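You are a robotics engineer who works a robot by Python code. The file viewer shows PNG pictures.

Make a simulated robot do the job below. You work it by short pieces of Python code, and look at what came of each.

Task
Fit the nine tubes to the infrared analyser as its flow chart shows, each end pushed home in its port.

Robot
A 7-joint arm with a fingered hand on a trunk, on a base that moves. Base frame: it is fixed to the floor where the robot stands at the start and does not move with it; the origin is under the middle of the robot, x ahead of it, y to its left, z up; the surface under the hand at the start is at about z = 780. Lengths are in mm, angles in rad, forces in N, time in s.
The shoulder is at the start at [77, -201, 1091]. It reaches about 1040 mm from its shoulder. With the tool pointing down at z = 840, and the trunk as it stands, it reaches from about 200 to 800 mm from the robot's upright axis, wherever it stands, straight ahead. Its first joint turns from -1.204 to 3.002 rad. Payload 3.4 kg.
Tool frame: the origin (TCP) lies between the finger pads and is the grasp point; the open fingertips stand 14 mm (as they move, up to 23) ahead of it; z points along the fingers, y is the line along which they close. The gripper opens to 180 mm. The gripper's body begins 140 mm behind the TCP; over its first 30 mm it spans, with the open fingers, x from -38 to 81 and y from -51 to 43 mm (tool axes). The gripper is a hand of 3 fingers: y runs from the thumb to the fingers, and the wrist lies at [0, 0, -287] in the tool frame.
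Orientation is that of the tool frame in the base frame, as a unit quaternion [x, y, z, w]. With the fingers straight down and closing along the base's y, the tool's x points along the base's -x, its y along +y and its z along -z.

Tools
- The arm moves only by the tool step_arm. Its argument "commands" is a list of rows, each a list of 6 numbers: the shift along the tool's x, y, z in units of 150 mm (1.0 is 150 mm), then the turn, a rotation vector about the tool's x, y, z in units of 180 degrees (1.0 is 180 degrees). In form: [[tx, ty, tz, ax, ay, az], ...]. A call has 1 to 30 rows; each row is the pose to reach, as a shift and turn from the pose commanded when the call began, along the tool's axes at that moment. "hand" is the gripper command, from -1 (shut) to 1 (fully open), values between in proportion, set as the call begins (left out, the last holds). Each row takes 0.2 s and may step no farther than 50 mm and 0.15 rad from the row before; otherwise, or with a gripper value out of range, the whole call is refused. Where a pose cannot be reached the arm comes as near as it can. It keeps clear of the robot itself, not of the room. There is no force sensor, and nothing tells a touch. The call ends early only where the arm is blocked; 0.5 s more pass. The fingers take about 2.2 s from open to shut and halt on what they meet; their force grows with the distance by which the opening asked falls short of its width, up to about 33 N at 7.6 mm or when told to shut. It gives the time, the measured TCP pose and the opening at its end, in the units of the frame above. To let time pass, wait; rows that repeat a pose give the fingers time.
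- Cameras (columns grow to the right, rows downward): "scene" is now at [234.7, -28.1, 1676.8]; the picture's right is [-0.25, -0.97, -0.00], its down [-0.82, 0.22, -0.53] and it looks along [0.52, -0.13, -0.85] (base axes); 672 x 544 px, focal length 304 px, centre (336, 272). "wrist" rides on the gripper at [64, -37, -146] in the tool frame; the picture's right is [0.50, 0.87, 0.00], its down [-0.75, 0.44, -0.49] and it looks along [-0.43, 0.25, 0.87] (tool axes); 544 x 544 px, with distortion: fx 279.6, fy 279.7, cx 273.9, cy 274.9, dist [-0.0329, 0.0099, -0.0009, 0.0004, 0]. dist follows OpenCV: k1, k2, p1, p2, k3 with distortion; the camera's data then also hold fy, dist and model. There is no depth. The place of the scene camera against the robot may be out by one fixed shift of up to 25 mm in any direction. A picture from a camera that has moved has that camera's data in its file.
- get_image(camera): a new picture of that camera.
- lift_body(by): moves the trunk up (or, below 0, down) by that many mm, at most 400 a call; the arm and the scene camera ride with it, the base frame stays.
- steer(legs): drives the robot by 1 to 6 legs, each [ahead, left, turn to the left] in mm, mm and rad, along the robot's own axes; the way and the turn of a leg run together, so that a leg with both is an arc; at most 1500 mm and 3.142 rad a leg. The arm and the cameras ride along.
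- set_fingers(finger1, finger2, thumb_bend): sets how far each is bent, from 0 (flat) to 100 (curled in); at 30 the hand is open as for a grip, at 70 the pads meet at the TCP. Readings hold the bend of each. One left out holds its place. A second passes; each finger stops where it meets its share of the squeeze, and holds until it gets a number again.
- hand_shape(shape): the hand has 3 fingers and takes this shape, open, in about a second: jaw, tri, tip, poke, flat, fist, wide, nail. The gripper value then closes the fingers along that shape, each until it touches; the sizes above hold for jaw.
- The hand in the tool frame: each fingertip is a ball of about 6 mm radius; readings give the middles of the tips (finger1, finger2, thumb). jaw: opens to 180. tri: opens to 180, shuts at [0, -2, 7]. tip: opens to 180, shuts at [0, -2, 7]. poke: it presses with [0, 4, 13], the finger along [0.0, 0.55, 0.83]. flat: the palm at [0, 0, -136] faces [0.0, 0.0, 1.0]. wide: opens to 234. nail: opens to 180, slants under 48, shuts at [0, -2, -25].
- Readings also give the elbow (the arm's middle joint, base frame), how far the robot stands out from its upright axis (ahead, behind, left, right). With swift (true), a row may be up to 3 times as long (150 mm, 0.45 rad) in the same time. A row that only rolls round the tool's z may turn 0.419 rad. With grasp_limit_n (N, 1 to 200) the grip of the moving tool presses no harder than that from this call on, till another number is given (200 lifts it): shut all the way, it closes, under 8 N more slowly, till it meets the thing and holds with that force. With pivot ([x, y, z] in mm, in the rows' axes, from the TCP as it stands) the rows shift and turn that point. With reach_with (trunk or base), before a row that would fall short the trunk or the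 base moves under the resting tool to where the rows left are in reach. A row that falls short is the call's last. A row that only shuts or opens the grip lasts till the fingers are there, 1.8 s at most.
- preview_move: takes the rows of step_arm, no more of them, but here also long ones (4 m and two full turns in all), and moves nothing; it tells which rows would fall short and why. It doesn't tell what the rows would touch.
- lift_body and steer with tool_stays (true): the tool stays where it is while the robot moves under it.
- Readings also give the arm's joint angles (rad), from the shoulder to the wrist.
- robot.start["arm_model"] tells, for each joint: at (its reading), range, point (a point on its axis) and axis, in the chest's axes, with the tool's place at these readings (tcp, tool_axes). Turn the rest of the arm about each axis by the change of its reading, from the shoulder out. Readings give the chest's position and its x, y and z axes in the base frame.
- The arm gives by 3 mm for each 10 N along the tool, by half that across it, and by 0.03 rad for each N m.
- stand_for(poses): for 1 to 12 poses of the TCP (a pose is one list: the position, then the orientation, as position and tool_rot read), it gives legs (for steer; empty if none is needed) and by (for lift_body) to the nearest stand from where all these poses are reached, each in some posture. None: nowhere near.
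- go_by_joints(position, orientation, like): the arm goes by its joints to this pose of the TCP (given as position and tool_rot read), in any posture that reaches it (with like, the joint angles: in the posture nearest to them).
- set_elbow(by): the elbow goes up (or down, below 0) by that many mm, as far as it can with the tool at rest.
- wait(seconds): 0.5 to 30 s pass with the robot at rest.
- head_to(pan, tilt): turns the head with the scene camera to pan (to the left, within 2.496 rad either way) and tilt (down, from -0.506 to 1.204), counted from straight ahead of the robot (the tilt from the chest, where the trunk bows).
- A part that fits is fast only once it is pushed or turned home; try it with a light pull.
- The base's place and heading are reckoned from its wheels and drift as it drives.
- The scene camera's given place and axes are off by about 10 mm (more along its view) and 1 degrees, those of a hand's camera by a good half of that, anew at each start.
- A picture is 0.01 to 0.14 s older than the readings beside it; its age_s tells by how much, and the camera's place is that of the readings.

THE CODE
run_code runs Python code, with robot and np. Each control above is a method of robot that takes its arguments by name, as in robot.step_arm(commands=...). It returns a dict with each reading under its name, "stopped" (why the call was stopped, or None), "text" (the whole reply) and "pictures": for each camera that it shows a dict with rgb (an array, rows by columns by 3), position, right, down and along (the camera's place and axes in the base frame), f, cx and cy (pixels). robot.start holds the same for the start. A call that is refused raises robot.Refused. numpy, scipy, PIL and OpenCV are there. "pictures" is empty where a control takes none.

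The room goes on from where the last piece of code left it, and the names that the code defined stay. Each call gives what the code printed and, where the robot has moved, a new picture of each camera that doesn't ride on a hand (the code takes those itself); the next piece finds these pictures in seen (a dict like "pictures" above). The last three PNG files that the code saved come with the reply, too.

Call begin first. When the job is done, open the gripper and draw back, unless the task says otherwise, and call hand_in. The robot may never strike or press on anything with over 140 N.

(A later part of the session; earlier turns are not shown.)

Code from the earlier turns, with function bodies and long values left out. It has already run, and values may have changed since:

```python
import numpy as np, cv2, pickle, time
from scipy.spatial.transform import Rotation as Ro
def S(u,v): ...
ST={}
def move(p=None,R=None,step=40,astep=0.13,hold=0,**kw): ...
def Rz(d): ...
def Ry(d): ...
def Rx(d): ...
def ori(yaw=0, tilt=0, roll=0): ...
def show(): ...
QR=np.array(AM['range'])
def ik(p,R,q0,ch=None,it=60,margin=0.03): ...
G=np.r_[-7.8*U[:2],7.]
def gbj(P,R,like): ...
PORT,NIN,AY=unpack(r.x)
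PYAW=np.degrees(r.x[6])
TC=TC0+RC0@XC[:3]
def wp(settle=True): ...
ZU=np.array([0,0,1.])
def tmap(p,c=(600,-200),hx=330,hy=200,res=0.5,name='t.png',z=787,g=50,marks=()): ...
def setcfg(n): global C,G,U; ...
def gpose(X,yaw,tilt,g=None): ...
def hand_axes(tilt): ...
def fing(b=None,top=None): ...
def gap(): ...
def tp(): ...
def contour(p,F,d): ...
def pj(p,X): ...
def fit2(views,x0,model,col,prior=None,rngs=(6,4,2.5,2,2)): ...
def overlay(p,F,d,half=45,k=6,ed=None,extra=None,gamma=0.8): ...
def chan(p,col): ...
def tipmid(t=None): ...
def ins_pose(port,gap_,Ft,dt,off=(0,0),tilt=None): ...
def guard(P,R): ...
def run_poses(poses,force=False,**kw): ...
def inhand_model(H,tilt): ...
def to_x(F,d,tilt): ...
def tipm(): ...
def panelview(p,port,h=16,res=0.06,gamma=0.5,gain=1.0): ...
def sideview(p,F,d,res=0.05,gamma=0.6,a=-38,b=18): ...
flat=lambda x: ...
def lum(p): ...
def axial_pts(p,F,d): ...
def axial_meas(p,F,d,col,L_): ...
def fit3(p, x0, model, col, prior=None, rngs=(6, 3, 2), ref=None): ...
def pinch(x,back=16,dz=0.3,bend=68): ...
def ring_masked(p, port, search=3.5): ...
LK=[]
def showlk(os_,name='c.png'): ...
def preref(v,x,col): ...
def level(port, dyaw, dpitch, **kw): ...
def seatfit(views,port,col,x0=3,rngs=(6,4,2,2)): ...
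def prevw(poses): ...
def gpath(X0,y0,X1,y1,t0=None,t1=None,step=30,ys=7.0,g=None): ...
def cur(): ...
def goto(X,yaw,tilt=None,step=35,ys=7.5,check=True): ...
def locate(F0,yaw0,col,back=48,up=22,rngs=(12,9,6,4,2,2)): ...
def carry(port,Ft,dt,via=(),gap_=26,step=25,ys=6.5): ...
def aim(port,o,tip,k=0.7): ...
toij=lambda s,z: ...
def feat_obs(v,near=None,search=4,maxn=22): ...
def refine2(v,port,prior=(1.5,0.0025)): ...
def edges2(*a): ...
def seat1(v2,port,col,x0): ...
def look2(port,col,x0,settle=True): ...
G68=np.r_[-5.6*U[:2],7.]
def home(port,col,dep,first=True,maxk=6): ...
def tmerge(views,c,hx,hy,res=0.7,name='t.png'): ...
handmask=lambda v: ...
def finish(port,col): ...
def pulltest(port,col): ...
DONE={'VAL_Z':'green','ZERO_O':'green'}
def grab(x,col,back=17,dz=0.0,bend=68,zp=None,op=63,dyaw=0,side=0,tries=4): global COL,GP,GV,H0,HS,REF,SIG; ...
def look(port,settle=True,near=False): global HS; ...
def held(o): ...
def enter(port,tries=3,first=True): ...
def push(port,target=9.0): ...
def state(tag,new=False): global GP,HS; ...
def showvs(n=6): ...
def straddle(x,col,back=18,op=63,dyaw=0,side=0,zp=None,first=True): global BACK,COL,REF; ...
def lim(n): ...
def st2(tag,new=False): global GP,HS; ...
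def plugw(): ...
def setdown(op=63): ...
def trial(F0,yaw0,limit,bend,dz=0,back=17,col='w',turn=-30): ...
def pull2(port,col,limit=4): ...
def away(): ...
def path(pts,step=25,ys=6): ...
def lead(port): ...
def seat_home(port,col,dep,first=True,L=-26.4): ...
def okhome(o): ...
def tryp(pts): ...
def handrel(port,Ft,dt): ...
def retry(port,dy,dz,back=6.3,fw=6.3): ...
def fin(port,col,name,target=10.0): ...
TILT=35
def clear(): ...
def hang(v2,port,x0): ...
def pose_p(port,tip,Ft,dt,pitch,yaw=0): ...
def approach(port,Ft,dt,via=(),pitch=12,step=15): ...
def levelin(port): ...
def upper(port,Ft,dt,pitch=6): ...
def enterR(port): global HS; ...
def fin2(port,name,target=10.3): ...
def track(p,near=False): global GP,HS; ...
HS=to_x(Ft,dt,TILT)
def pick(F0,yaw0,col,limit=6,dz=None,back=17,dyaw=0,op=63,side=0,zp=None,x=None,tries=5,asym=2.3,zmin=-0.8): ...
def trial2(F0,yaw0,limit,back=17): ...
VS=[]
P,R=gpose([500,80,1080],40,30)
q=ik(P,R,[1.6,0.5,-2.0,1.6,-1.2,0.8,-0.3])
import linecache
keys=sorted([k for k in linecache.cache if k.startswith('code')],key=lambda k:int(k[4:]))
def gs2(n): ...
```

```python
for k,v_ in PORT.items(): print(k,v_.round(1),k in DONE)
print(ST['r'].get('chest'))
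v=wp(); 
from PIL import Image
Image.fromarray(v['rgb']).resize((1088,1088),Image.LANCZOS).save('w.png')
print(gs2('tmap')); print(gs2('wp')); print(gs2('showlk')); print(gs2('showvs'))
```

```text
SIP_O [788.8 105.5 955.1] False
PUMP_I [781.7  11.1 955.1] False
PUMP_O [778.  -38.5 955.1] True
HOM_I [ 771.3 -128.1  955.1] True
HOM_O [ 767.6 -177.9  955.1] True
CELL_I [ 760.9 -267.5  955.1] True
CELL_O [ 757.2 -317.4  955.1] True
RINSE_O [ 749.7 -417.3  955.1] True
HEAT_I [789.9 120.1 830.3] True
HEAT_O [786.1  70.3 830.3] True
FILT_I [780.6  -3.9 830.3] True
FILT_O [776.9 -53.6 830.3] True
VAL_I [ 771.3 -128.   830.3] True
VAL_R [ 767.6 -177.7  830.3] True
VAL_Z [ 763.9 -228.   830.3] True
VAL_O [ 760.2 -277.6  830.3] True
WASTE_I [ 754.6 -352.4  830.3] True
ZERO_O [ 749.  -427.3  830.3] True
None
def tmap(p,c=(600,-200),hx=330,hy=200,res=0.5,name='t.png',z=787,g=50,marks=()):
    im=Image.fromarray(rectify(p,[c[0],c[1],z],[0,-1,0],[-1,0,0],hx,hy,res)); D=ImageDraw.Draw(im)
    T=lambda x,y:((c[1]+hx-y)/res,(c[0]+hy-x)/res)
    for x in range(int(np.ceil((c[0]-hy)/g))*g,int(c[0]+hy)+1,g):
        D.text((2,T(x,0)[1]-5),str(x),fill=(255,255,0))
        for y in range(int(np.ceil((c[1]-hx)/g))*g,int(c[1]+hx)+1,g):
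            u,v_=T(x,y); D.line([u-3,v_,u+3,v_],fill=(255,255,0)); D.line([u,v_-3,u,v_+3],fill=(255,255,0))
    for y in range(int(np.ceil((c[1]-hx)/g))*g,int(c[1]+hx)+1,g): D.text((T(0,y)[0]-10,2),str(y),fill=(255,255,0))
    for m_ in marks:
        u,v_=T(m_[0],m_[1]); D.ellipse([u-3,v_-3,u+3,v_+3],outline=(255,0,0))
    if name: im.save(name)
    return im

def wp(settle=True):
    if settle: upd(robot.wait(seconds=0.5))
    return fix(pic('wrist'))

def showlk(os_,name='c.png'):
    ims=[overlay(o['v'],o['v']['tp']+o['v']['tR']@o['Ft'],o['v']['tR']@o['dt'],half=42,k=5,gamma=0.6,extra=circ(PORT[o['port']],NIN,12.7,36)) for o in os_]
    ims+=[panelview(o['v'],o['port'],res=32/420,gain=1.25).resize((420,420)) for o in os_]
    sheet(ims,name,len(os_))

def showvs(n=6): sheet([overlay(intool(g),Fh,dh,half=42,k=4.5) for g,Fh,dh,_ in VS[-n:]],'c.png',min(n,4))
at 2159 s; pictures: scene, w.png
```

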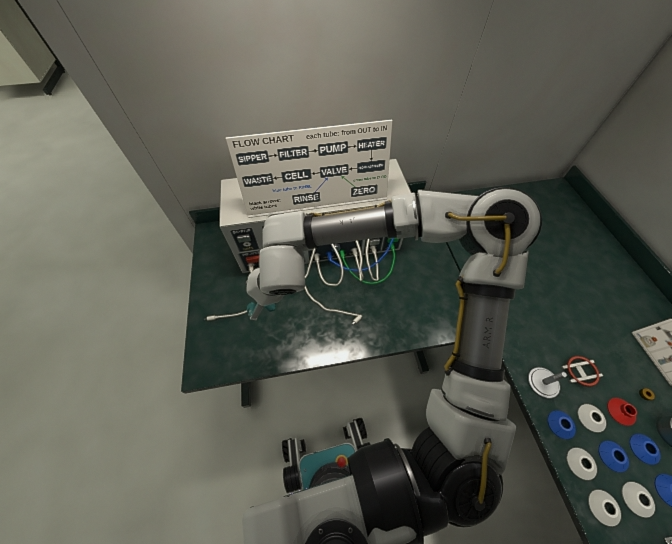

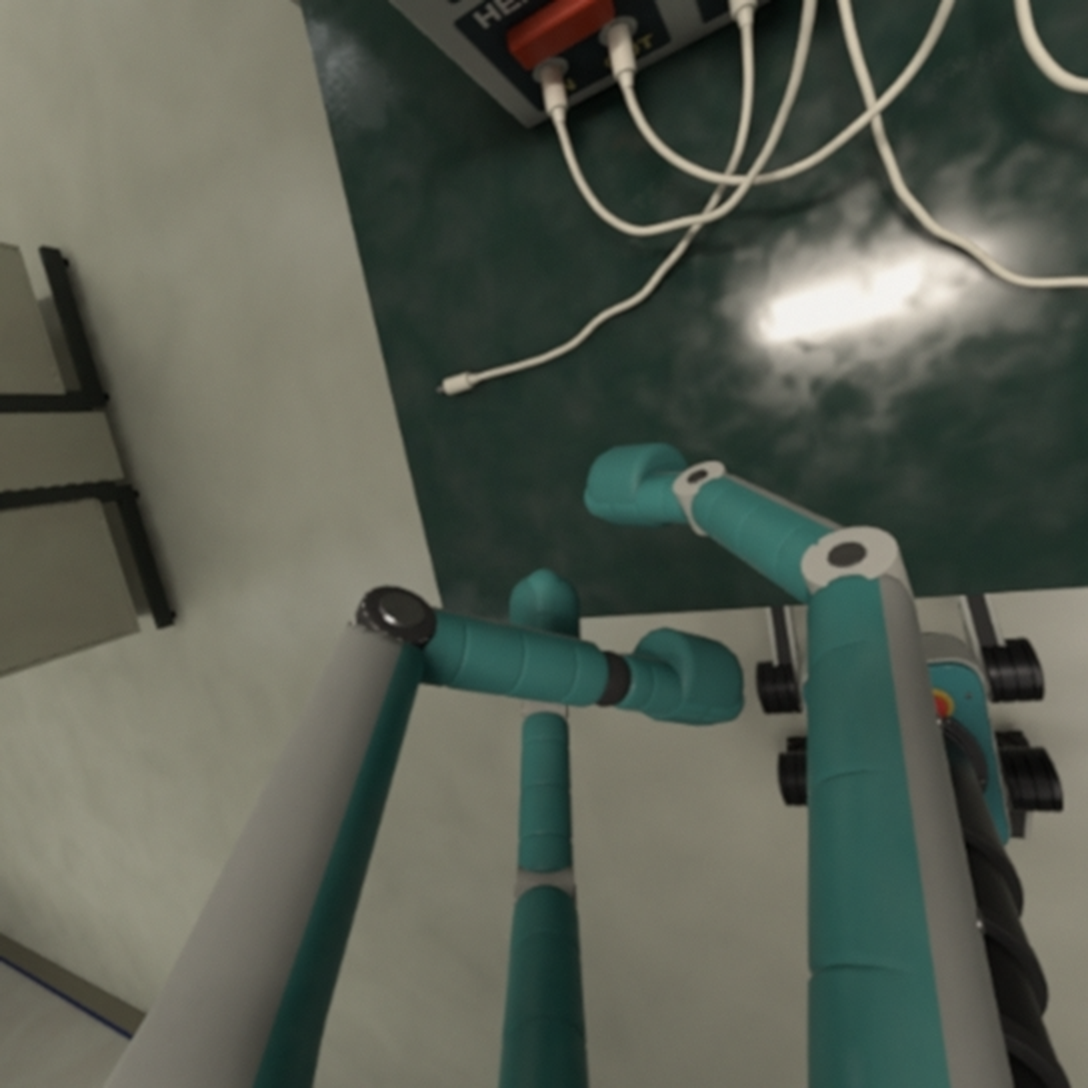

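```python
trial2([629,305,789],87,6)
showvs(5)
show()
```

```text
loc [630.5 302. ] 85.7 51 0.15 [[28, 9, 4, 10]]
 pre: z 787.6 lat 0.6 back 17.9 n 50 0.15
shut   h [18.  -0.3  0.6] [3.4 1.1] 39 0.08 open 23.0 f1 [ 2.3 -8.  -0.3] f2 [ 1.2 14.9 -2.1] plugz 788.5
poor grip [69.0, 65.0, 100.0]
loc [625.3 303.4] 89.3 51 0.2 [[28, 9, 4, 10]]
 pre: z 788.5 lat -1.4 back 17.3 n 45 0.11
shut   h [16.9 -0.5 -0.7] [-0.9 -0.8] 37 0.16 open 21.4 f1 [  1.5 -11.3  -1. ] f2 [ 1.3 10.1 -1. ] plugz 787.3
up     h [16.6 -0.6 -0.5] [-2.3  2.2] 37 0.06 open 21.4 f1 [  1.4 -11.3  -1.5] f2 [ 1.3 10.1 -1. ] plugz 805.7
pitch  h [16.7 -0.5 -0.8] [-2.6  4.2] 37 0.1 open 21.4 f1 [  1.4 -11.3  -1.5] f2 [ 1.3 10.1 -1. ] plugz 804.5
wig0   h [16.8 -0.4 -1. ] [-2.7  4.3] 39 0.17 open 21.4 f1 [  1.4 -11.3  -1.5] f2 [ 1.3 10.1 -1. ] plugz 803.9
wig1   h [16.8 -0.4 -1. ] [-2.8  4.5] 37 0.07 open 21.4 f1 [  1.4 -11.3  -1.5] f2 [ 1.3 10.1 -1. ] plugz 804.4
p [625.4 288.5 819.6] z [ 0.006  0.511 -0.859] w 50.4 bend [63.0, 63.0, 100.0] tips [[19.3, 11.8, 7.4], [-19.3, 10.9, 6.5], [-0.2, 53.2, -38.1]] q [1.408, -0.096, -1.792, 0.71, -1.115, 0.915, -0.935] elbow [404.9, -134.9, 1141.4] t 2196.2
at 2196 s; pictures: scene, c.png
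```

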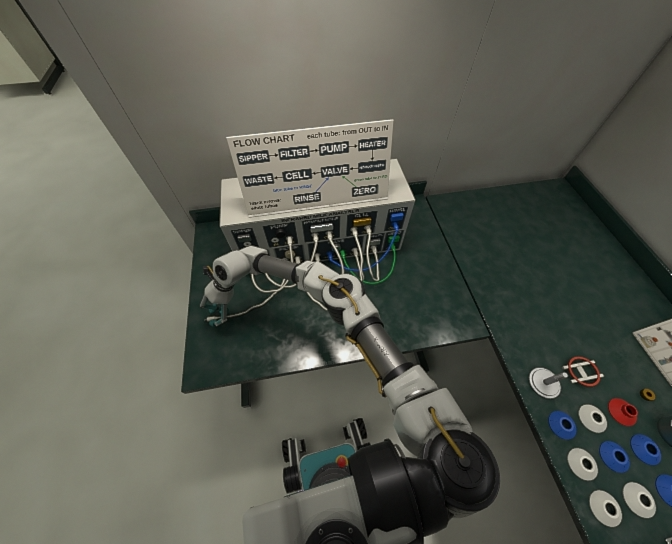

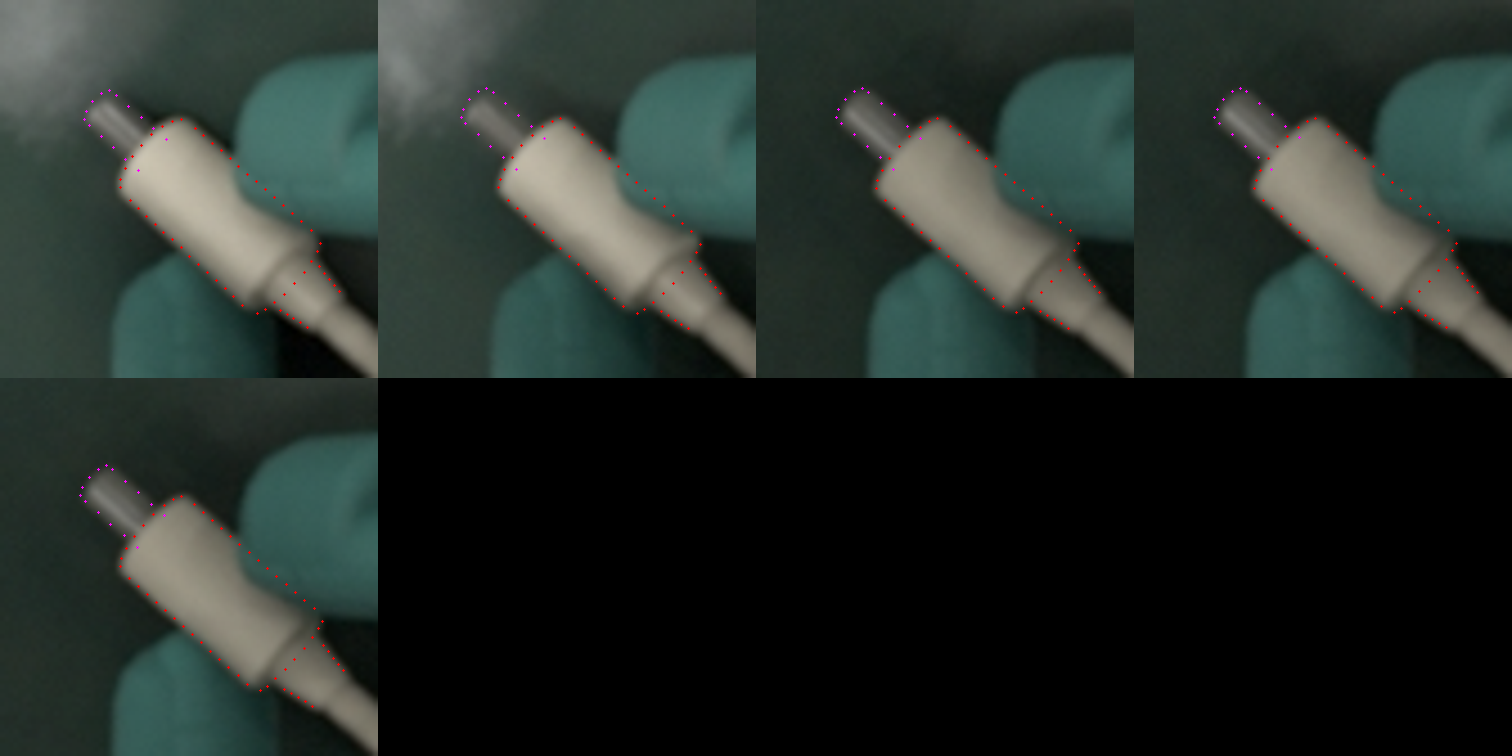

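```python
trial2([625,303,789],87,11)
show()
```

```text
loc [627.5 301.7] 86.1 51 0.15 [[28, 9, 4, 10]]
 pre: z 789.4 lat 1.3 back 20.9 n 49 0.1
shut   h [17.9 -0.5 -0.5] [-0.4  0.5] 35 0.19 open 21.3 f1 [  3.3 -10.   -1.4] f2 [ 1.7 11.2 -1.1] plugz 786.9
up     h [18.  -0.7 -0.2] [-0.3  1.6] 35 0.05 open 21.3 f1 [  2.6 -10.1  -1.2] f2 [ 1.7 11.2 -1.1] plugz 805.8
pitch  h [18.2 -0.5 -0.7] [0.6 1.5] 35 0.19 open 21.3 f1 [  2.6 -10.1  -1.2] f2 [ 1.7 11.2 -1.1] plugz 804.7
wig0   h [18.2 -0.5 -0.8] [0.4 1.7] 35 0.18 open 21.3 f1 [  2.6 -10.1  -1.2] f2 [ 1.7 11.2 -1.1] plugz 804.4
wig1   h [18.2 -0.5 -0.8] [0.4 1.8] 36 0.18 open 21.3 f1 [  2.6 -10.1  -1.2] f2 [ 1.7 11.2 -1.1] plugz 803.9
p [625.1 286.5 820.2] z [ 0.038  0.545 -0.837] w 50.6 bend [63.0, 63.0, 100.0] tips [[19.2, 10.9, 8.1], [-19.1, 10.9, 7.0], [-0.2, 53.2, -38.1]] q [1.395, -0.045, -1.77, 0.792, -1.155, 0.85, -0.864] elbow [405.9, -150.5, 1139.8] t 2218.3
at 2218 s; pictures: scene
```

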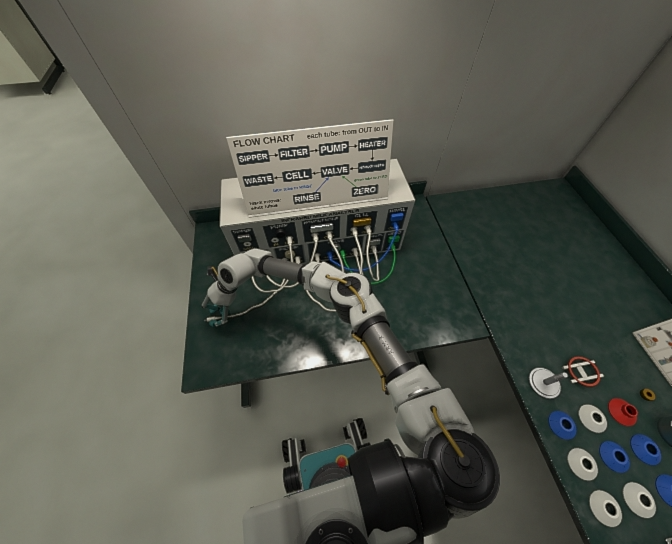

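```python
trial2([626,303,789],87,17)
show()
```

```text
loc [626.7 302.1] 86.5 51 0.14 [[28, 9, 4, 10]]
 pre: z 788.3 lat 0.6 back 19.5 n 49 0.14
shut   h [18.8 -0.8 -1. ] [-1.3  0.9] 37 0.08 open 22.0 f1 [  3.1 -11.4  -0.1] f2 [ 2.8 10.6 -0.1] plugz 787.9
up     h [18.8 -0.6 -1.3] [ 0.1 -0.1] 36 0.15 open 21.0 f1 [  2.  -10.9  -2. ] f2 [ 3.  10.  -0.7] plugz 804.6
pitch  h [19.  -0.5 -1.6] [-0.   1.3] 35 0.13 open 21.0 f1 [  2.  -10.9  -2. ] f2 [ 3.  10.  -0.7] plugz 803.6
wig0   h [19.1 -0.5 -1.8] [0.  1.3] 38 0.14 open 21.0 f1 [  2.  -10.9  -2. ] f2 [ 3.  10.  -0.7] plugz 803.2
wig1   h [19.5 -0.5 -1.7] [-0.1  1.7] 34 0.13 open 20.8 f1 [  2.  -10.9  -2. ] f2 [ 2.   9.9 -0.7] plugz 804.3
p [625.3 288.3 820.9] z [ 0.028  0.547 -0.836] w 50.4 bend [63.0, 63.0, 100.0] tips [[19.2, 9.7, 7.1], [-19.8, 10.7, 8.7], [-0.2, 53.2, -38.1]] q [1.398, -0.052, -1.782, 0.782, -1.127, 0.852, -0.883] elbow [406.5, -149.3, 1136.6] t 2240.5
at 2240 s; pictures: scene
```

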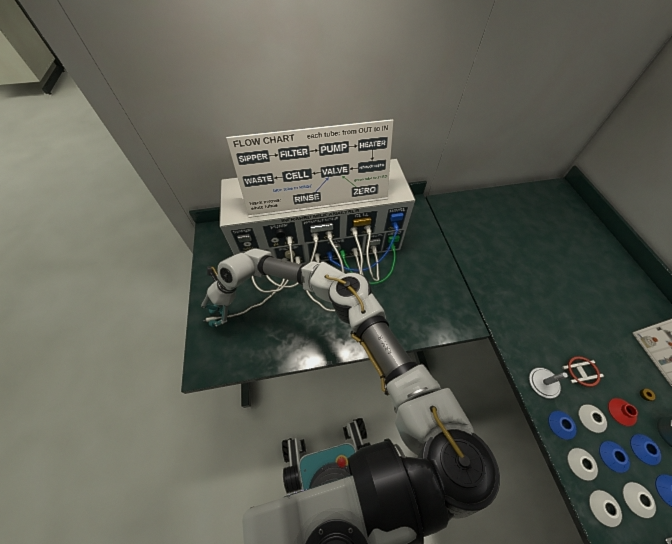

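```python
Ft,dt=pick([626,303,789],87,'w',limit=11,dz=0.2,back=16.5,op=63,asym=1.8,zmin=-1.2,tries=5)
move(ST['cp']+ZU*12,step=5); Ft,dt=st2('up')
print(tryp([[520,212,832,98,38],[585,205,888,54,43],[650,160,965,16,44],[690,118,965,0,42]]))
```

```text
loc [625.9 304.2] 87.4 51 0.17 [[28, 9, 4, 10]]
 pre: z 789.2 lat -0.1 back 18.6 n 47 0.1
shut   h [17.9 -0.4 -0. ] [2.6 0.2] 36 0.05 open 20.6 f1 [ 2.7 -9.8 -0.8] f2 [ 0.8 10.7 -2. ] plugz 789.0
up     h [17.9 -0.5  0. ] [1.7 1.8] 36 0.08 open 20.7 f1 [  1.7 -10.   -1.2] f2 [ 0.8 10.7 -2. ] plugz 799.4
every row is in reach
at 2249 s; pictures: scene
```

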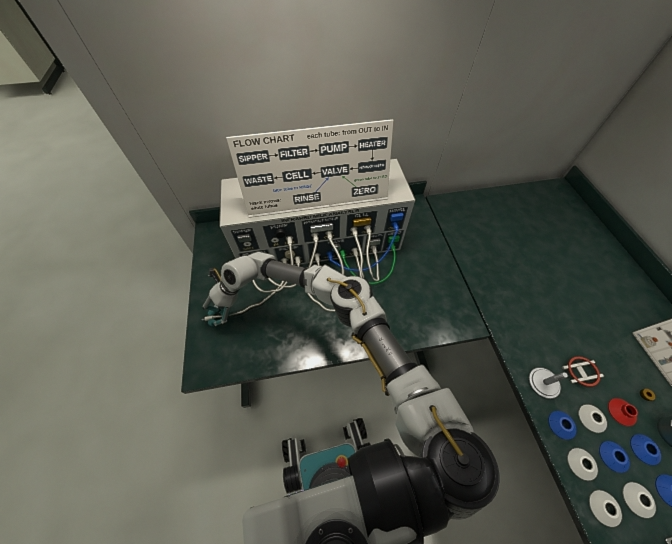

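```python
n0=len(VS)
for w_ in [[520,212,832,98,38],[585,205,888,54,43],[650,160,965,16,44]]:
    ok=path([w_],step=18,ys=4); Ft,dt=st2('w'); print(ok,np.round(ST['r']['joints'],2) if 'joints' in ST['r'] else '')
    if not ok or gap()<18.7 or HS[2]<-3.5 or np.degrees(HS[4])>14: break
showvs(len(VS)-n0); show()
Image.fromarray(VS[-1][0]['rgb']).resize((1088,1088),Image.LANCZOS).save('w.png')
```

```text
w      h [17.9 -0.4 -0.3] [2.4 1.8] 36 0.1 open 20.7 f1 [  1.7 -10.   -1.2] f2 [ 0.8 10.7 -2. ] plugz 830.7
True 
w      h [18.  -0.4 -0.8] [3.4 2.7] 31 0.09 open 20.7 f1 [  1.7 -10.   -1.2] f2 [ 0.8 10.7 -2. ] plugz 886.3
True 
w      h [18.1 -0.3 -1.1] [3.9 4.4] 30 0.1 open 20.7 f1 [  1.7 -10.   -1.2] f2 [ 0.8 10.7 -2. ] plugz 962.9
True 
p [649.1 160.7 975.3] z [ 0.668  0.191 -0.719] w 52.2 bend [67.0, 66.0, 100.0] tips [[10.0, 6.3, 8.9], [-10.7, 7.5, 9.1], [-0.2, 53.2, -38.1]] q [1.84, 0.138, -1.855, 1.593, -2.136, 1.077, 1.419] elbow [411.8, -225.6, 1310.6] t 2259.0
at 2259 s; pictures: scene, c.png, w.png
```

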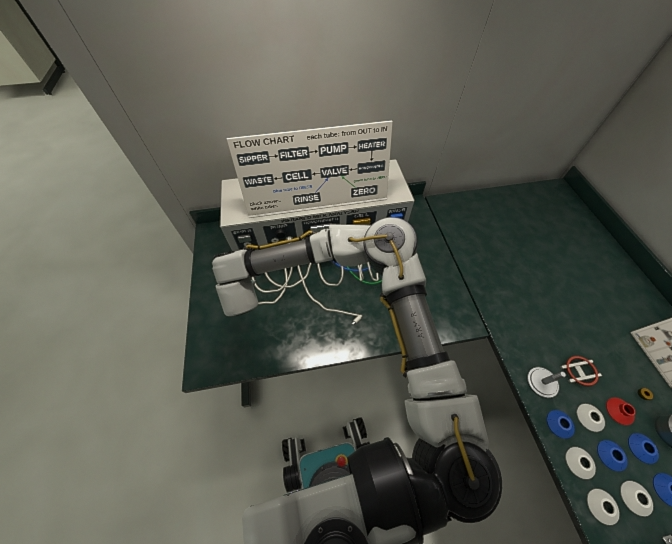

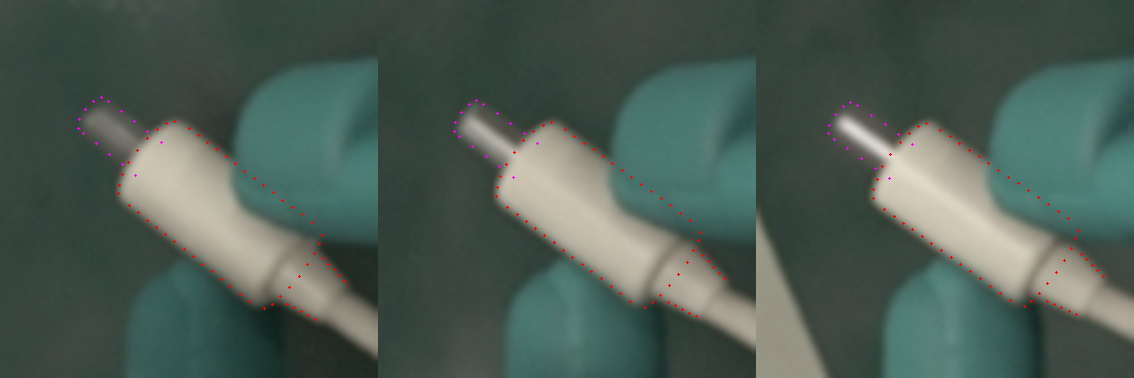

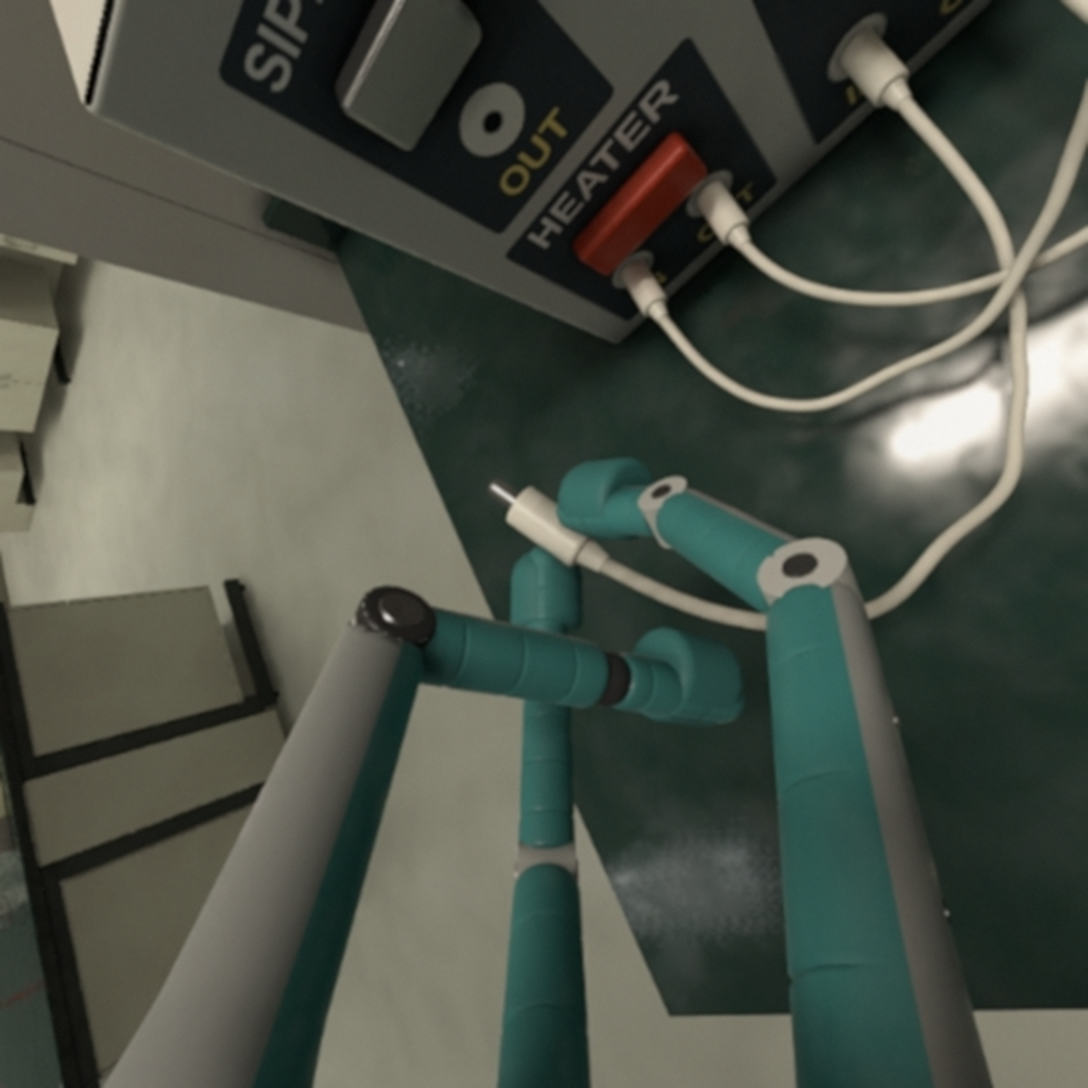

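```python
n0=len(VS)
ok=path([[690,118,965,-2,41]],step=14,ys=4); Ft,dt=st2('w'); print(ok)
P,R=pose_p('SIP_O',-13,Ft,dt,5); Xe=P+R@G; print(Xe)
if ok and gap()>18.7 and HS[2]>-3.5:
    ok=path([list(Xe-NIN*16)+[PYAW-np.degrees(HS[3]),TILT+5-np.degrees(HS[4])]],step=10,ys=3); Ft,dt=st2('w'); print(ok,clear())
showvs(len(VS)-n0); show()
Image.fromarray(VS[-1][0]['rgb']).resize((1088,1088),Image.LANCZOS).save('w.png')
```

```text
w      h [18.2 -0.3 -1.3] [3.4 5.6] 30 0.03 open 20.7 f1 [  1.7 -10.   -1.2] f2 [ 0.8 10.7 -2. ] plugz 961.7
True
[744.627 108.753 955.339]
w      h [18.2 -0.3 -1.7] [3.3 7.6] 30 0.1 open 20.7 f1 [  1.7 -10.   -1.2] f2 [ 0.8 10.7 -2. ] plugz 951.6
True knuckle 69.1 cam 113.5 tilt 34.4
p [729.4 110.5 965.1] z [ 0.565 -0.071 -0.822] w 52.2 bend [67.0, 67.0, 100.0] tips [[10.0, 6.3, 8.9], [-10.7, 7.5, 9.1], [-0.2, 53.2, -38.1]] q [1.759, 0.037, -1.799, 1.134, -1.939, 1.243, 1.339] elbow [414.6, -184.9, 1283.1] t 2264.3
at 2265 s; pictures: scene, c.png, w.png
```

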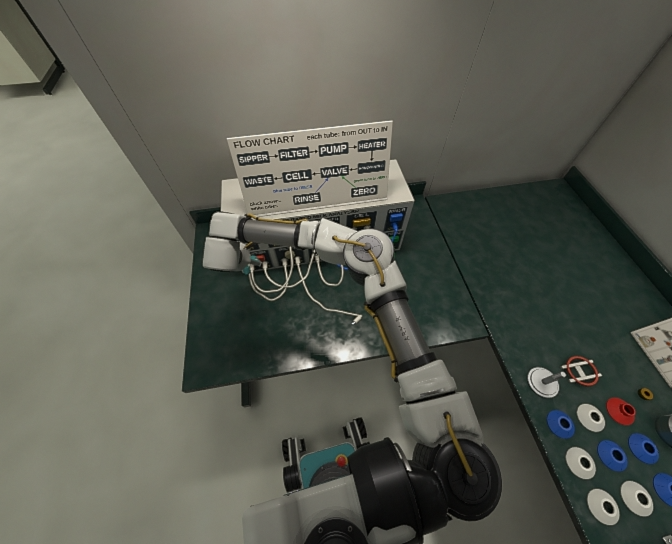

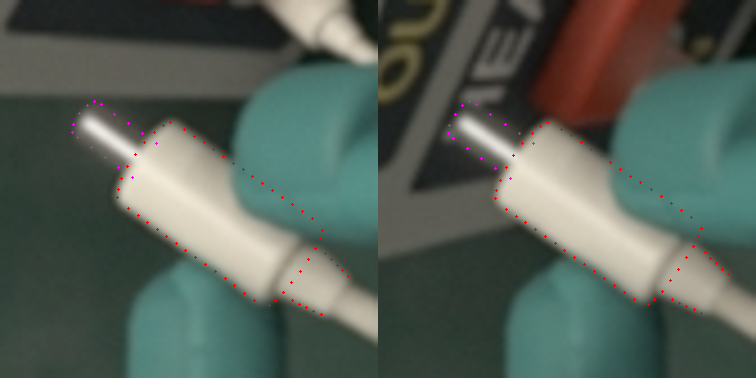

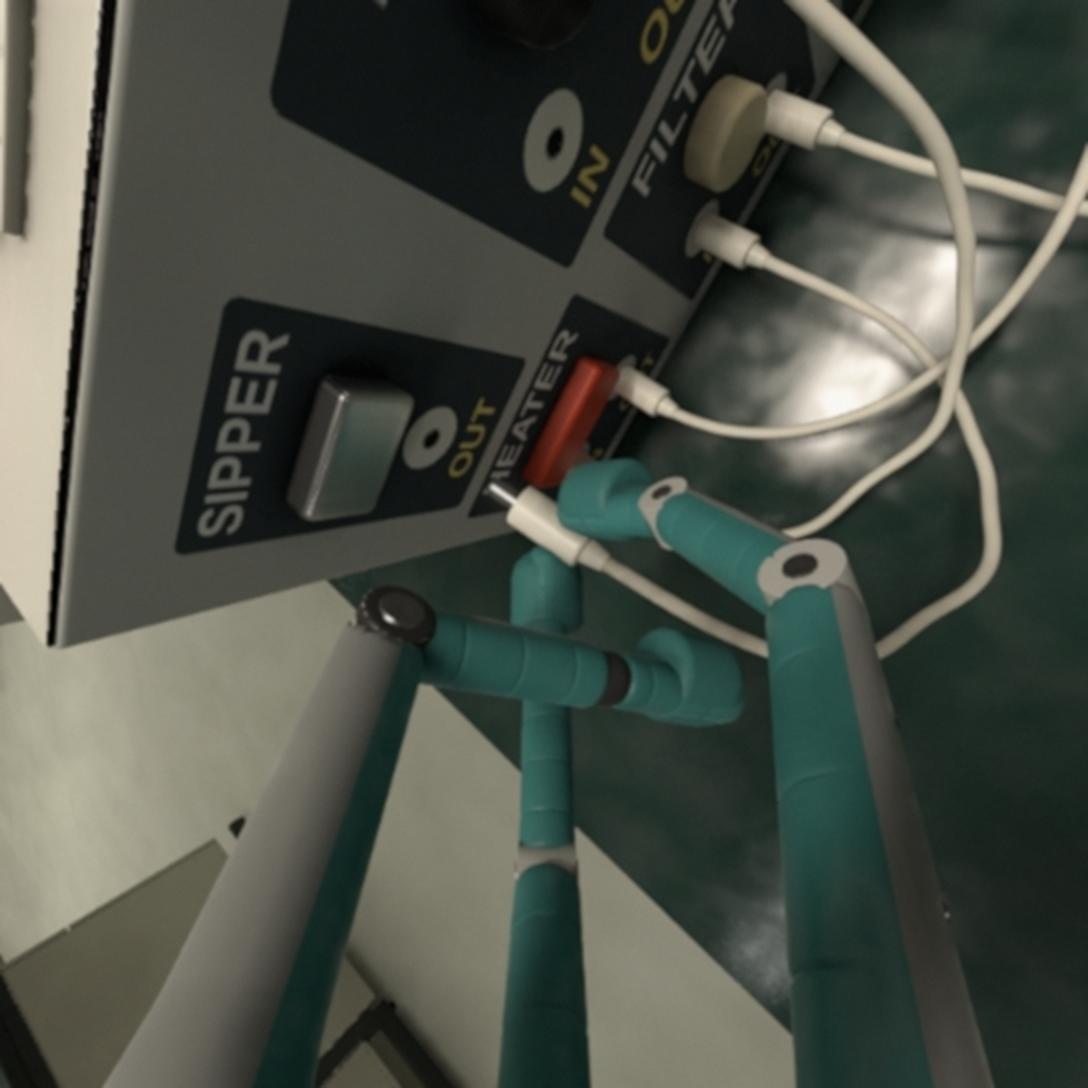

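```python
n0=len(LK)
P,R=pose_p('SIP_O',-13,Ft,dt,4); move(P+AY*1.0,R,step=6,astep=0.04)
ok=enterR('SIP_O'); print(ok); showlk(LK[n0:][-4:])
```

```text
h [19.5 -0.7 -6.4] [ 1.8 13.8] 27 0.23 ax 0.0 | tip [-13.6   2.   -2. ] [ 1.4 10.3] n 23 give [-0.7  0.1 -1.2] open 17.5
not held
False
at 2269 s; pictures: scene, c.png
```

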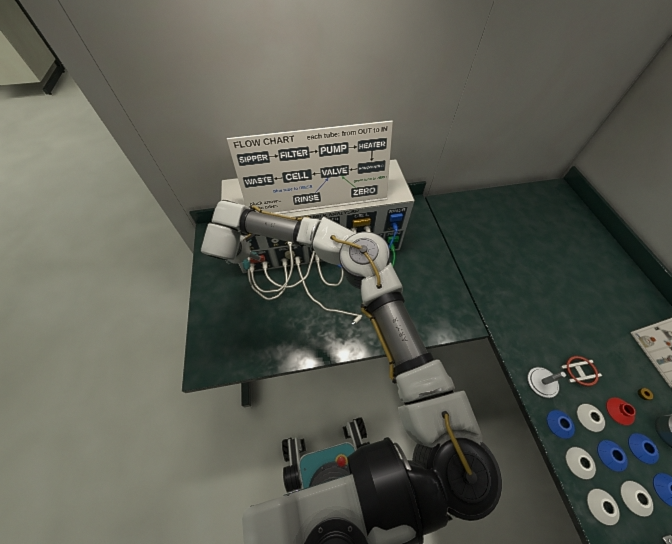

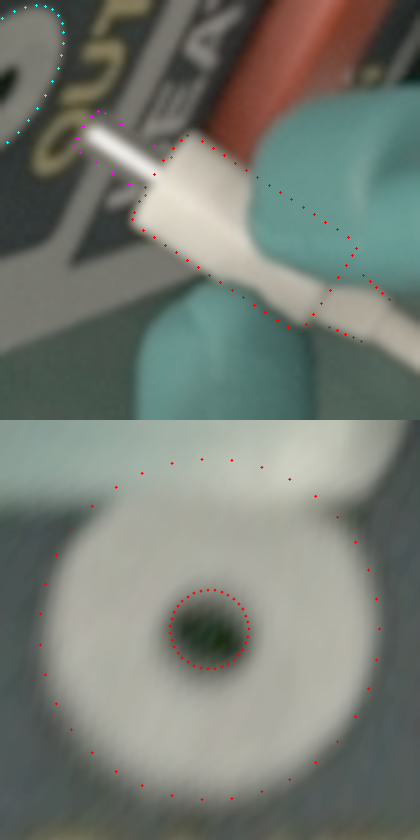

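```python
X0,y0,t0=cur()
ps=gpath(X0,y0,np.array([690,135,945.]),5,t0,46,20,5)+gpath(np.array([690,135,945.]),5,np.array([610,205,880.]),45,46,46,25,6)+gpath(np.array([610,205,880.]),45,np.array([600,260,815.]),80,46,38,25,6)
ok=run_poses(ps); print(ok,gap()); v=wp(False)
Image.fromarray(v['rgb']).resize((1088,1088),Image.LANCZOS).save('w.png'); show()
```

```text
True 8.54751425854324
p [601.1 263.3 824.3] z [ 0.106  0.607 -0.787] w 50.4 bend [70.0, 69.0, 100.0] tips [[3.9, 5.9, 7.1], [-4.5, 7.2, 8.0], [-0.2, 53.2, -38.1]] q [1.452, 0.119, -1.883, 1.114, -1.176, 0.611, -0.635] elbow [410.6, -217.2, 1156.6] t 2272.9
at 2273 s; pictures: scene, w.png
```

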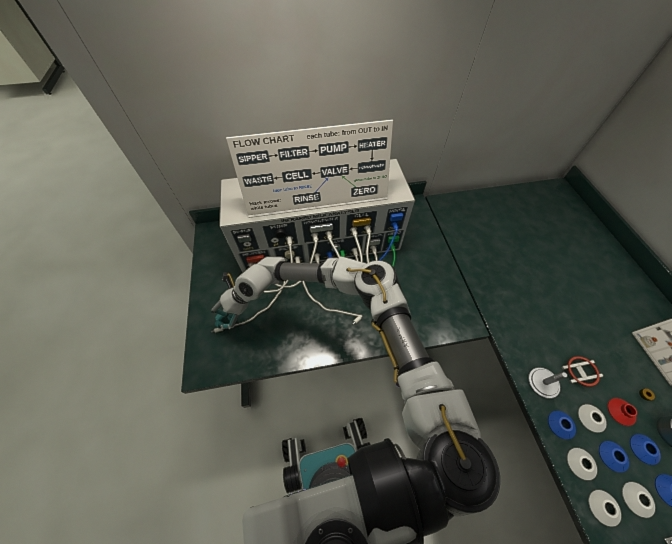

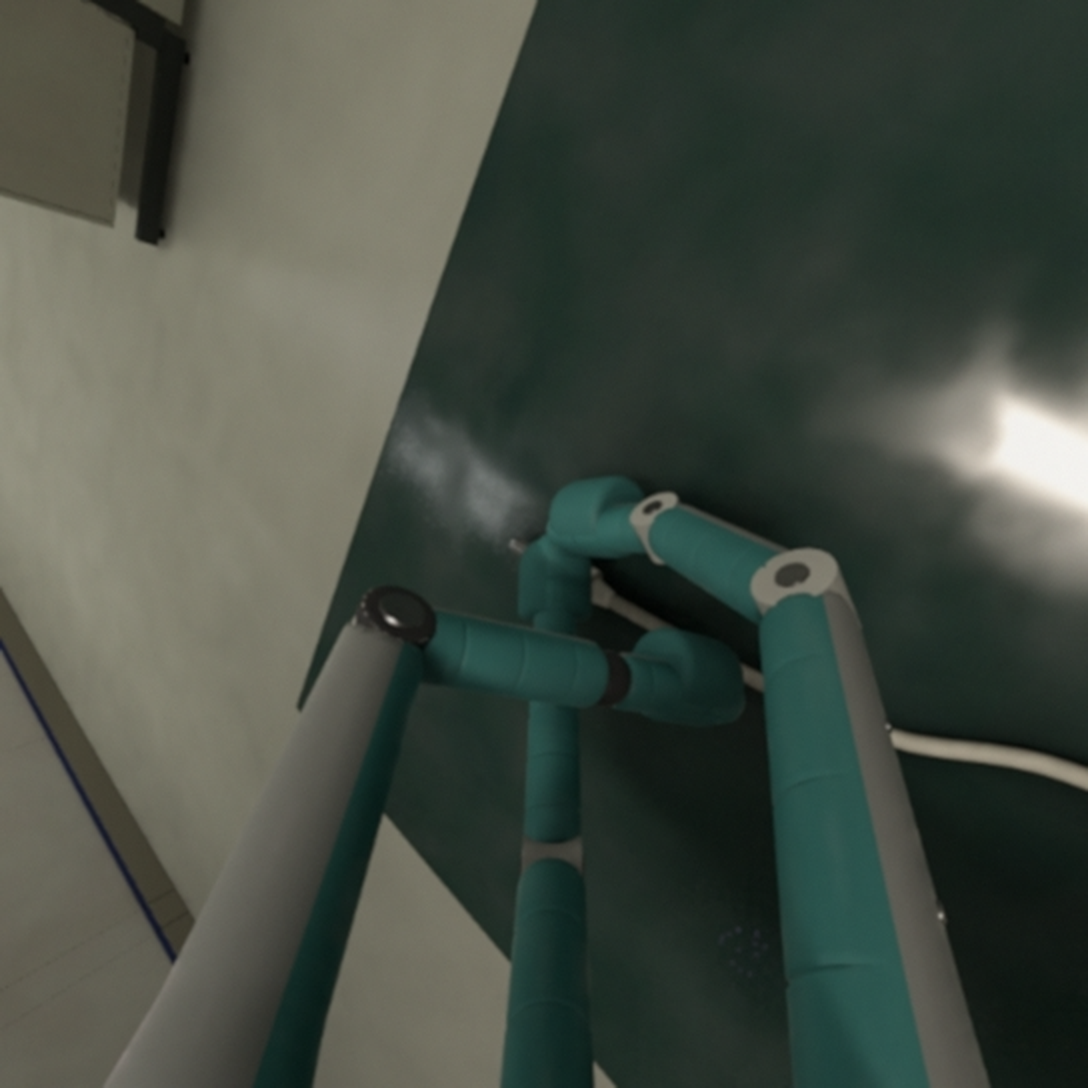

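```python
fing(63); move(ST['cp']+ZU*45,step=20)
for n in ['ori','guard','cur','gpath','ik','prevw','rel','refine2']: print(gs2(n))
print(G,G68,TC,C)
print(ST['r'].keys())
v=wp(); tmap(v,(600,200),170,140,0.4)
```

```text
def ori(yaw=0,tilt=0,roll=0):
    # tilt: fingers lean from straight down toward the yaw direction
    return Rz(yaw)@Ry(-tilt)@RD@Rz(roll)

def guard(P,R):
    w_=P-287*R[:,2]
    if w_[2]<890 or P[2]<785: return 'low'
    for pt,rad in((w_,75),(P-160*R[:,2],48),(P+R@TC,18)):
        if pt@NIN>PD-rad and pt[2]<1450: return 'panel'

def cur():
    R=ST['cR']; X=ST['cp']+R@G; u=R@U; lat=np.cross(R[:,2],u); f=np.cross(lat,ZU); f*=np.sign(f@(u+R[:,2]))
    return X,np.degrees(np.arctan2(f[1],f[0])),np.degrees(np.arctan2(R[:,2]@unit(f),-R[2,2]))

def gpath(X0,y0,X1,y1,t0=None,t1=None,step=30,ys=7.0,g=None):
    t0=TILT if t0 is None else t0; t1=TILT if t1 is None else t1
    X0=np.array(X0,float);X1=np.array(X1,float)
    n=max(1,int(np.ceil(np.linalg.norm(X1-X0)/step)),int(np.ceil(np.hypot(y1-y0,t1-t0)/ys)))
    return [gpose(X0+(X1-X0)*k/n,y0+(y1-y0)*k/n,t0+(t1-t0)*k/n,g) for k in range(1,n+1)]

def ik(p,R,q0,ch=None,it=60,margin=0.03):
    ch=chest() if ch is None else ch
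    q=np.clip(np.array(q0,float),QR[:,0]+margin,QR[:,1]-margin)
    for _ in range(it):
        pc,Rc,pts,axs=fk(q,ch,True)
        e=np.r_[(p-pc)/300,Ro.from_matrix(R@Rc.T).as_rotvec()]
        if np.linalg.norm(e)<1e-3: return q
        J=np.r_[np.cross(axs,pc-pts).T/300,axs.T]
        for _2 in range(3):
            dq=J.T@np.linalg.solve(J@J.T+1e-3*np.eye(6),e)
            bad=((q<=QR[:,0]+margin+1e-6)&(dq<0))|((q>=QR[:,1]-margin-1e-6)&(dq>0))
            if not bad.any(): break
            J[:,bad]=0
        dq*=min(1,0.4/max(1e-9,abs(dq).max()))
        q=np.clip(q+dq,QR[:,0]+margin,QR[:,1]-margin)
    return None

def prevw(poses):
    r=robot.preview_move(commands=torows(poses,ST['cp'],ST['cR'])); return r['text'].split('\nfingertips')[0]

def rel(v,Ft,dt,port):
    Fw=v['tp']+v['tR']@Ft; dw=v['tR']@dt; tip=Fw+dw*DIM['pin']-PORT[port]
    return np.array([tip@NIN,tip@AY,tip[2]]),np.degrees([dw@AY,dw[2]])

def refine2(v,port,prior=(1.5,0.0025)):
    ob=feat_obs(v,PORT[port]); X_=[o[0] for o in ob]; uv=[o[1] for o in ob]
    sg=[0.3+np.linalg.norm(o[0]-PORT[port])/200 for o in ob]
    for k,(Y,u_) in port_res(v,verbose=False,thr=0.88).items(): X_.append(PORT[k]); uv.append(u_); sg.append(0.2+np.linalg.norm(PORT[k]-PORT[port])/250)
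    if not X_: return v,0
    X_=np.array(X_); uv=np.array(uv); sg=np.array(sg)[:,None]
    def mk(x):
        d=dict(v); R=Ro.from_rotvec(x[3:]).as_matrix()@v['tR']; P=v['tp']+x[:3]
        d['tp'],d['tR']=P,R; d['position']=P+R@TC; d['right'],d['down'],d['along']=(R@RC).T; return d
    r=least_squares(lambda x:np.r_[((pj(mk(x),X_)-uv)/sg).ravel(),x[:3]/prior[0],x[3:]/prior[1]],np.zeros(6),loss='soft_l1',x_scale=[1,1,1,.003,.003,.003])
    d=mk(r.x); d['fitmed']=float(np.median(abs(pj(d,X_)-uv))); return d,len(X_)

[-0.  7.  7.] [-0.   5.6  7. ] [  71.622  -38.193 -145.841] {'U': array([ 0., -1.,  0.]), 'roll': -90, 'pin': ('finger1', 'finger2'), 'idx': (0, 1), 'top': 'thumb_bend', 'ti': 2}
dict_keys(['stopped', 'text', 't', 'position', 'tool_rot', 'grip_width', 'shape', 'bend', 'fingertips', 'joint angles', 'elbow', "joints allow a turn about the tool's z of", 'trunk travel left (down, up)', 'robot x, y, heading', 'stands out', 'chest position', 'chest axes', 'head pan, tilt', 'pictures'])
at 2275 s; pictures: scene, t.png
```

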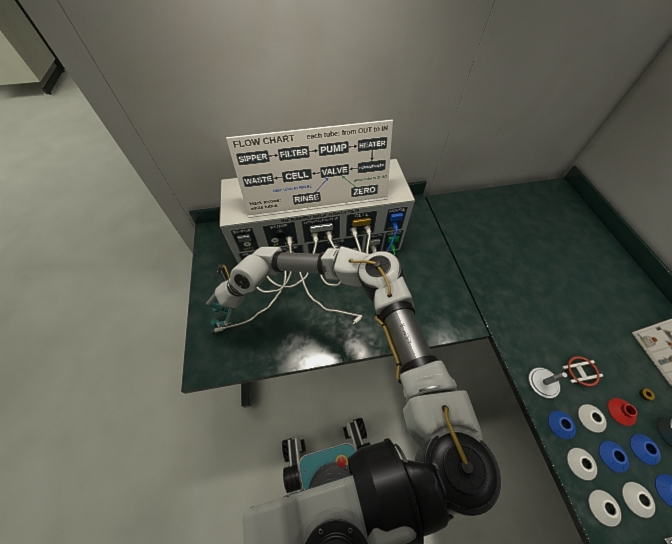

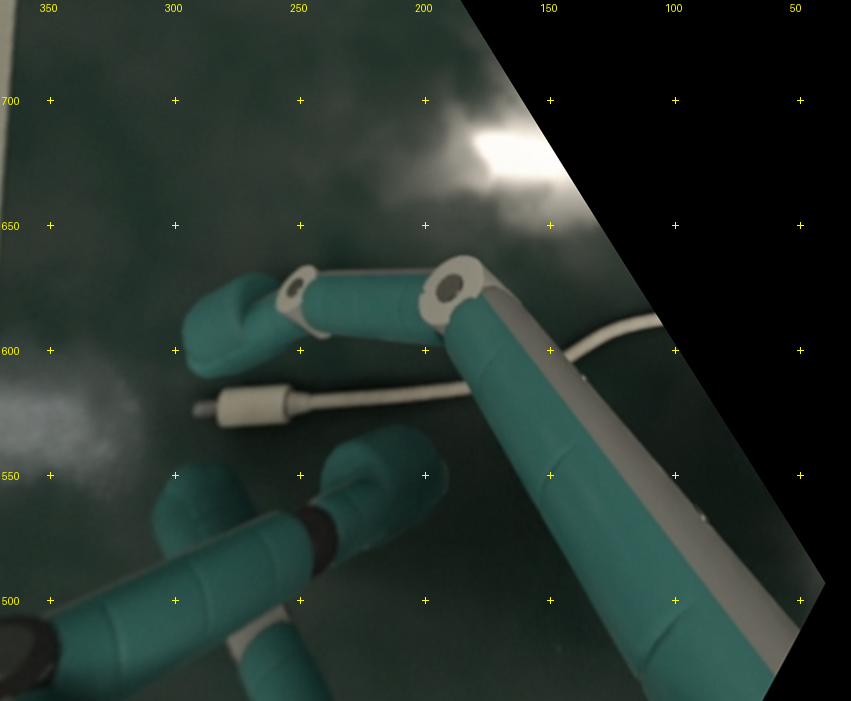

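```python
def rori(yaw,pitch,roll): return Rz(yaw)@Ry(-pitch)@Rx(roll)@ori(0,TILT,C['roll'])
def rpose(s,g=None):
    R=rori(*s[3:6]); return np.array(s[:3],float)-R@(G if g is None else g),R
def rcur():
    R=ST['cR']; M=R@ori(0,TILT,C['roll']).T; y,p,r=Ro.from_matrix(M).as_euler('ZYX',degrees=True)
    return np.r_[ST['cp']+R@G,y,-p,r]
def rposes(pts,step=18,ys=4,s0=None):
    s0=rcur() if s0 is None else np.array(s0,float); ps=[]
    for s1 in pts:
        s1=np.array(s1,float); n=max(1,int(np.ceil(np.linalg.norm(s1[:3]-s0[:3])/step)),int(np.ceil(np.linalg.norm(s1[3:]-s0[3:])/ys)))
        ps+=[rpose(s0+(s1-s0)*k/n) for k in range(1,n+1)]; s0=s1
    return ps
def rpath(pts,step=18,ys=4):
    ps=rposes(pts,step,ys); t=prevw(ps[::-1][::max(1,len(ps)//12)][::-1])
    if not t.startswith('every'): print('PREVIEW',t); return False
    return run_poses(ps)
print(rcur().round(1),cur())
print((rori(0,0,45)@np.array([0,0,-1.])).round(2),(rori(0,0,45)@(TC-G)).round(0),(rori(0,0,0)@(TC-G)).round(0))
q0=np.array(ST['r']['joint angles'])
way=[[577,265,800,94,0,0],[530,212,835,96,3,8],[585,200,890,56,6,25],[650,158,960,18,5,40],[690,118,960,-2,3,45],[745,108,955,-4,0,45],[770,107,955,-4,0,45]]
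qq=q0.copy()
for k,(P_,R_) in enumerate(rposes(way,40,10)):
    q1=ik(P_,R_,qq)
    if q1 is None: print('none',k); break
    qq=q1; print((P_+R_@G).round(0),qq.round(2),guard(P_,R_))
print(QR)
print(prevw(rposes(way,120,30)))
```

```text
[600. 260. 860.  80.   3.   0.] (array([600., 260., 860.]), np.float64(79.99999999999999), np.float64(38.0))
[-0.57 -0.58  0.58] [ -51. -158.   56.] [-51. -72. 151.]
[588. 262. 830.] [ 1.45  0.11 -1.83  1.08 -1.12  0.73 -0.8 ] None
[577. 265. 800.] [ 1.39  0.06 -1.82  0.98 -1.09  0.81 -0.98] None
[554. 238. 818.] [ 1.4   0.16 -1.79  1.09 -1.06  0.85 -0.98] None
[530. 212. 835.] [ 1.4   0.24 -1.77  1.18 -1.02  0.91 -0.98] None
[541. 210. 846.] [ 1.41  0.27 -1.77  1.21 -1.    0.86 -0.84] None
[552. 207. 857.] [ 1.42  0.3  -1.77  1.24 -1.    0.81 -0.71] None
[563. 205. 868.] [ 1.44  0.33 -1.78  1.28 -0.99  0.74 -0.57] None
[574. 202. 879.] [ 1.45  0.36 -1.79  1.32 -0.99  0.67 -0.43] None
[585. 200. 890.] [ 1.47  0.39 -1.81  1.36 -1.    0.58 -0.28] None
[598. 192. 904.] [ 1.51  0.42 -1.84  1.41 -1.02  0.51 -0.12] None
[611. 183. 918.] [ 1.56  0.45 -1.89  1.45 -1.04  0.43  0.05] None
[624. 175. 932.] [ 1.63  0.46 -1.96  1.49 -1.07  0.33  0.24] None
[637. 166. 946.] [ 1.72  0.46 -2.06  1.53 -1.11  0.22  0.46] None
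[650. 158. 960.] [ 1.88  0.41 -2.25  1.57 -1.13  0.06  0.74] None
[663. 145. 960.] [ 2.03  0.29 -2.49  1.6  -1.07 -0.13  0.95] None
[677. 131. 960.] [ 2.02  0.31 -2.54  1.69 -0.56 -0.26  0.51] None
[690. 118. 960.] [ 1.98  0.35 -2.5   1.76 -0.24 -0.37  0.22] None
[718. 113. 958.] [ 1.96  0.34 -2.49  1.67 -0.22 -0.29  0.23] None
[745. 108. 955.] [ 1.93  0.33 -2.47  1.56 -0.2  -0.21  0.23] None
[770. 107. 955.] [ 1.89  0.31 -2.44  1.46 -0.2  -0.14  0.21] None
[[-1.152  2.967]
 [-0.401  2.566]
 [-2.566  2.566]
 [ 0.035  2.513]
 [-2.862  2.862]
 [-2.007  2.007]
 [-3.002  3.002]]
every row is in reach
at 2275 s; pictures: scene
```

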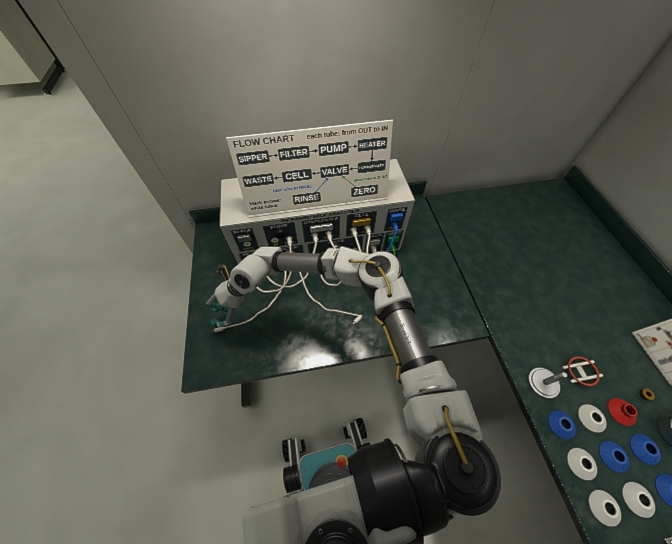

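```python
for s in [[585,200,900,56,5,10],[650,158,965,18,4,20],[690,118,965,-2,3,27],[730,109,958,-5,0,30]]:
    ok=rpath([s],step=22,ys=5); print(ok,np.round(ST['r']['joint angles'],2),np.round(ST['r']['elbow']))
    if not ok: break
v=wp(); v2,n=refine2(v,'SIP_O'); print(n,v2['tp']-v['tp'],v2['fitmed'],v['tp']-ST['cp'])
Image.fromarray(v['rgb']).resize((1088,1088),Image.LANCZOS).save('w.png')
```

```text
True [ 1.74  0.29 -2.06  1.5  -1.31  0.42  0.14] [ 408. -285. 1268.]
True [ 2.02  0.22 -2.17  1.57 -1.74  0.46  1.36] [ 392. -261. 1365.]
True [ 1.99  0.25 -2.13  1.57 -1.98  0.61  1.86] [ 390. -271. 1361.]
True [ 1.94  0.26 -2.13  1.42 -1.8   0.54  1.69] [ 399. -274. 1335.]
24 [ 0.555 -0.102 -0.449] 0.10978648256944723 [ 0.335 -0.005  0.551]
at 2282 s; pictures: scene, w.png
```

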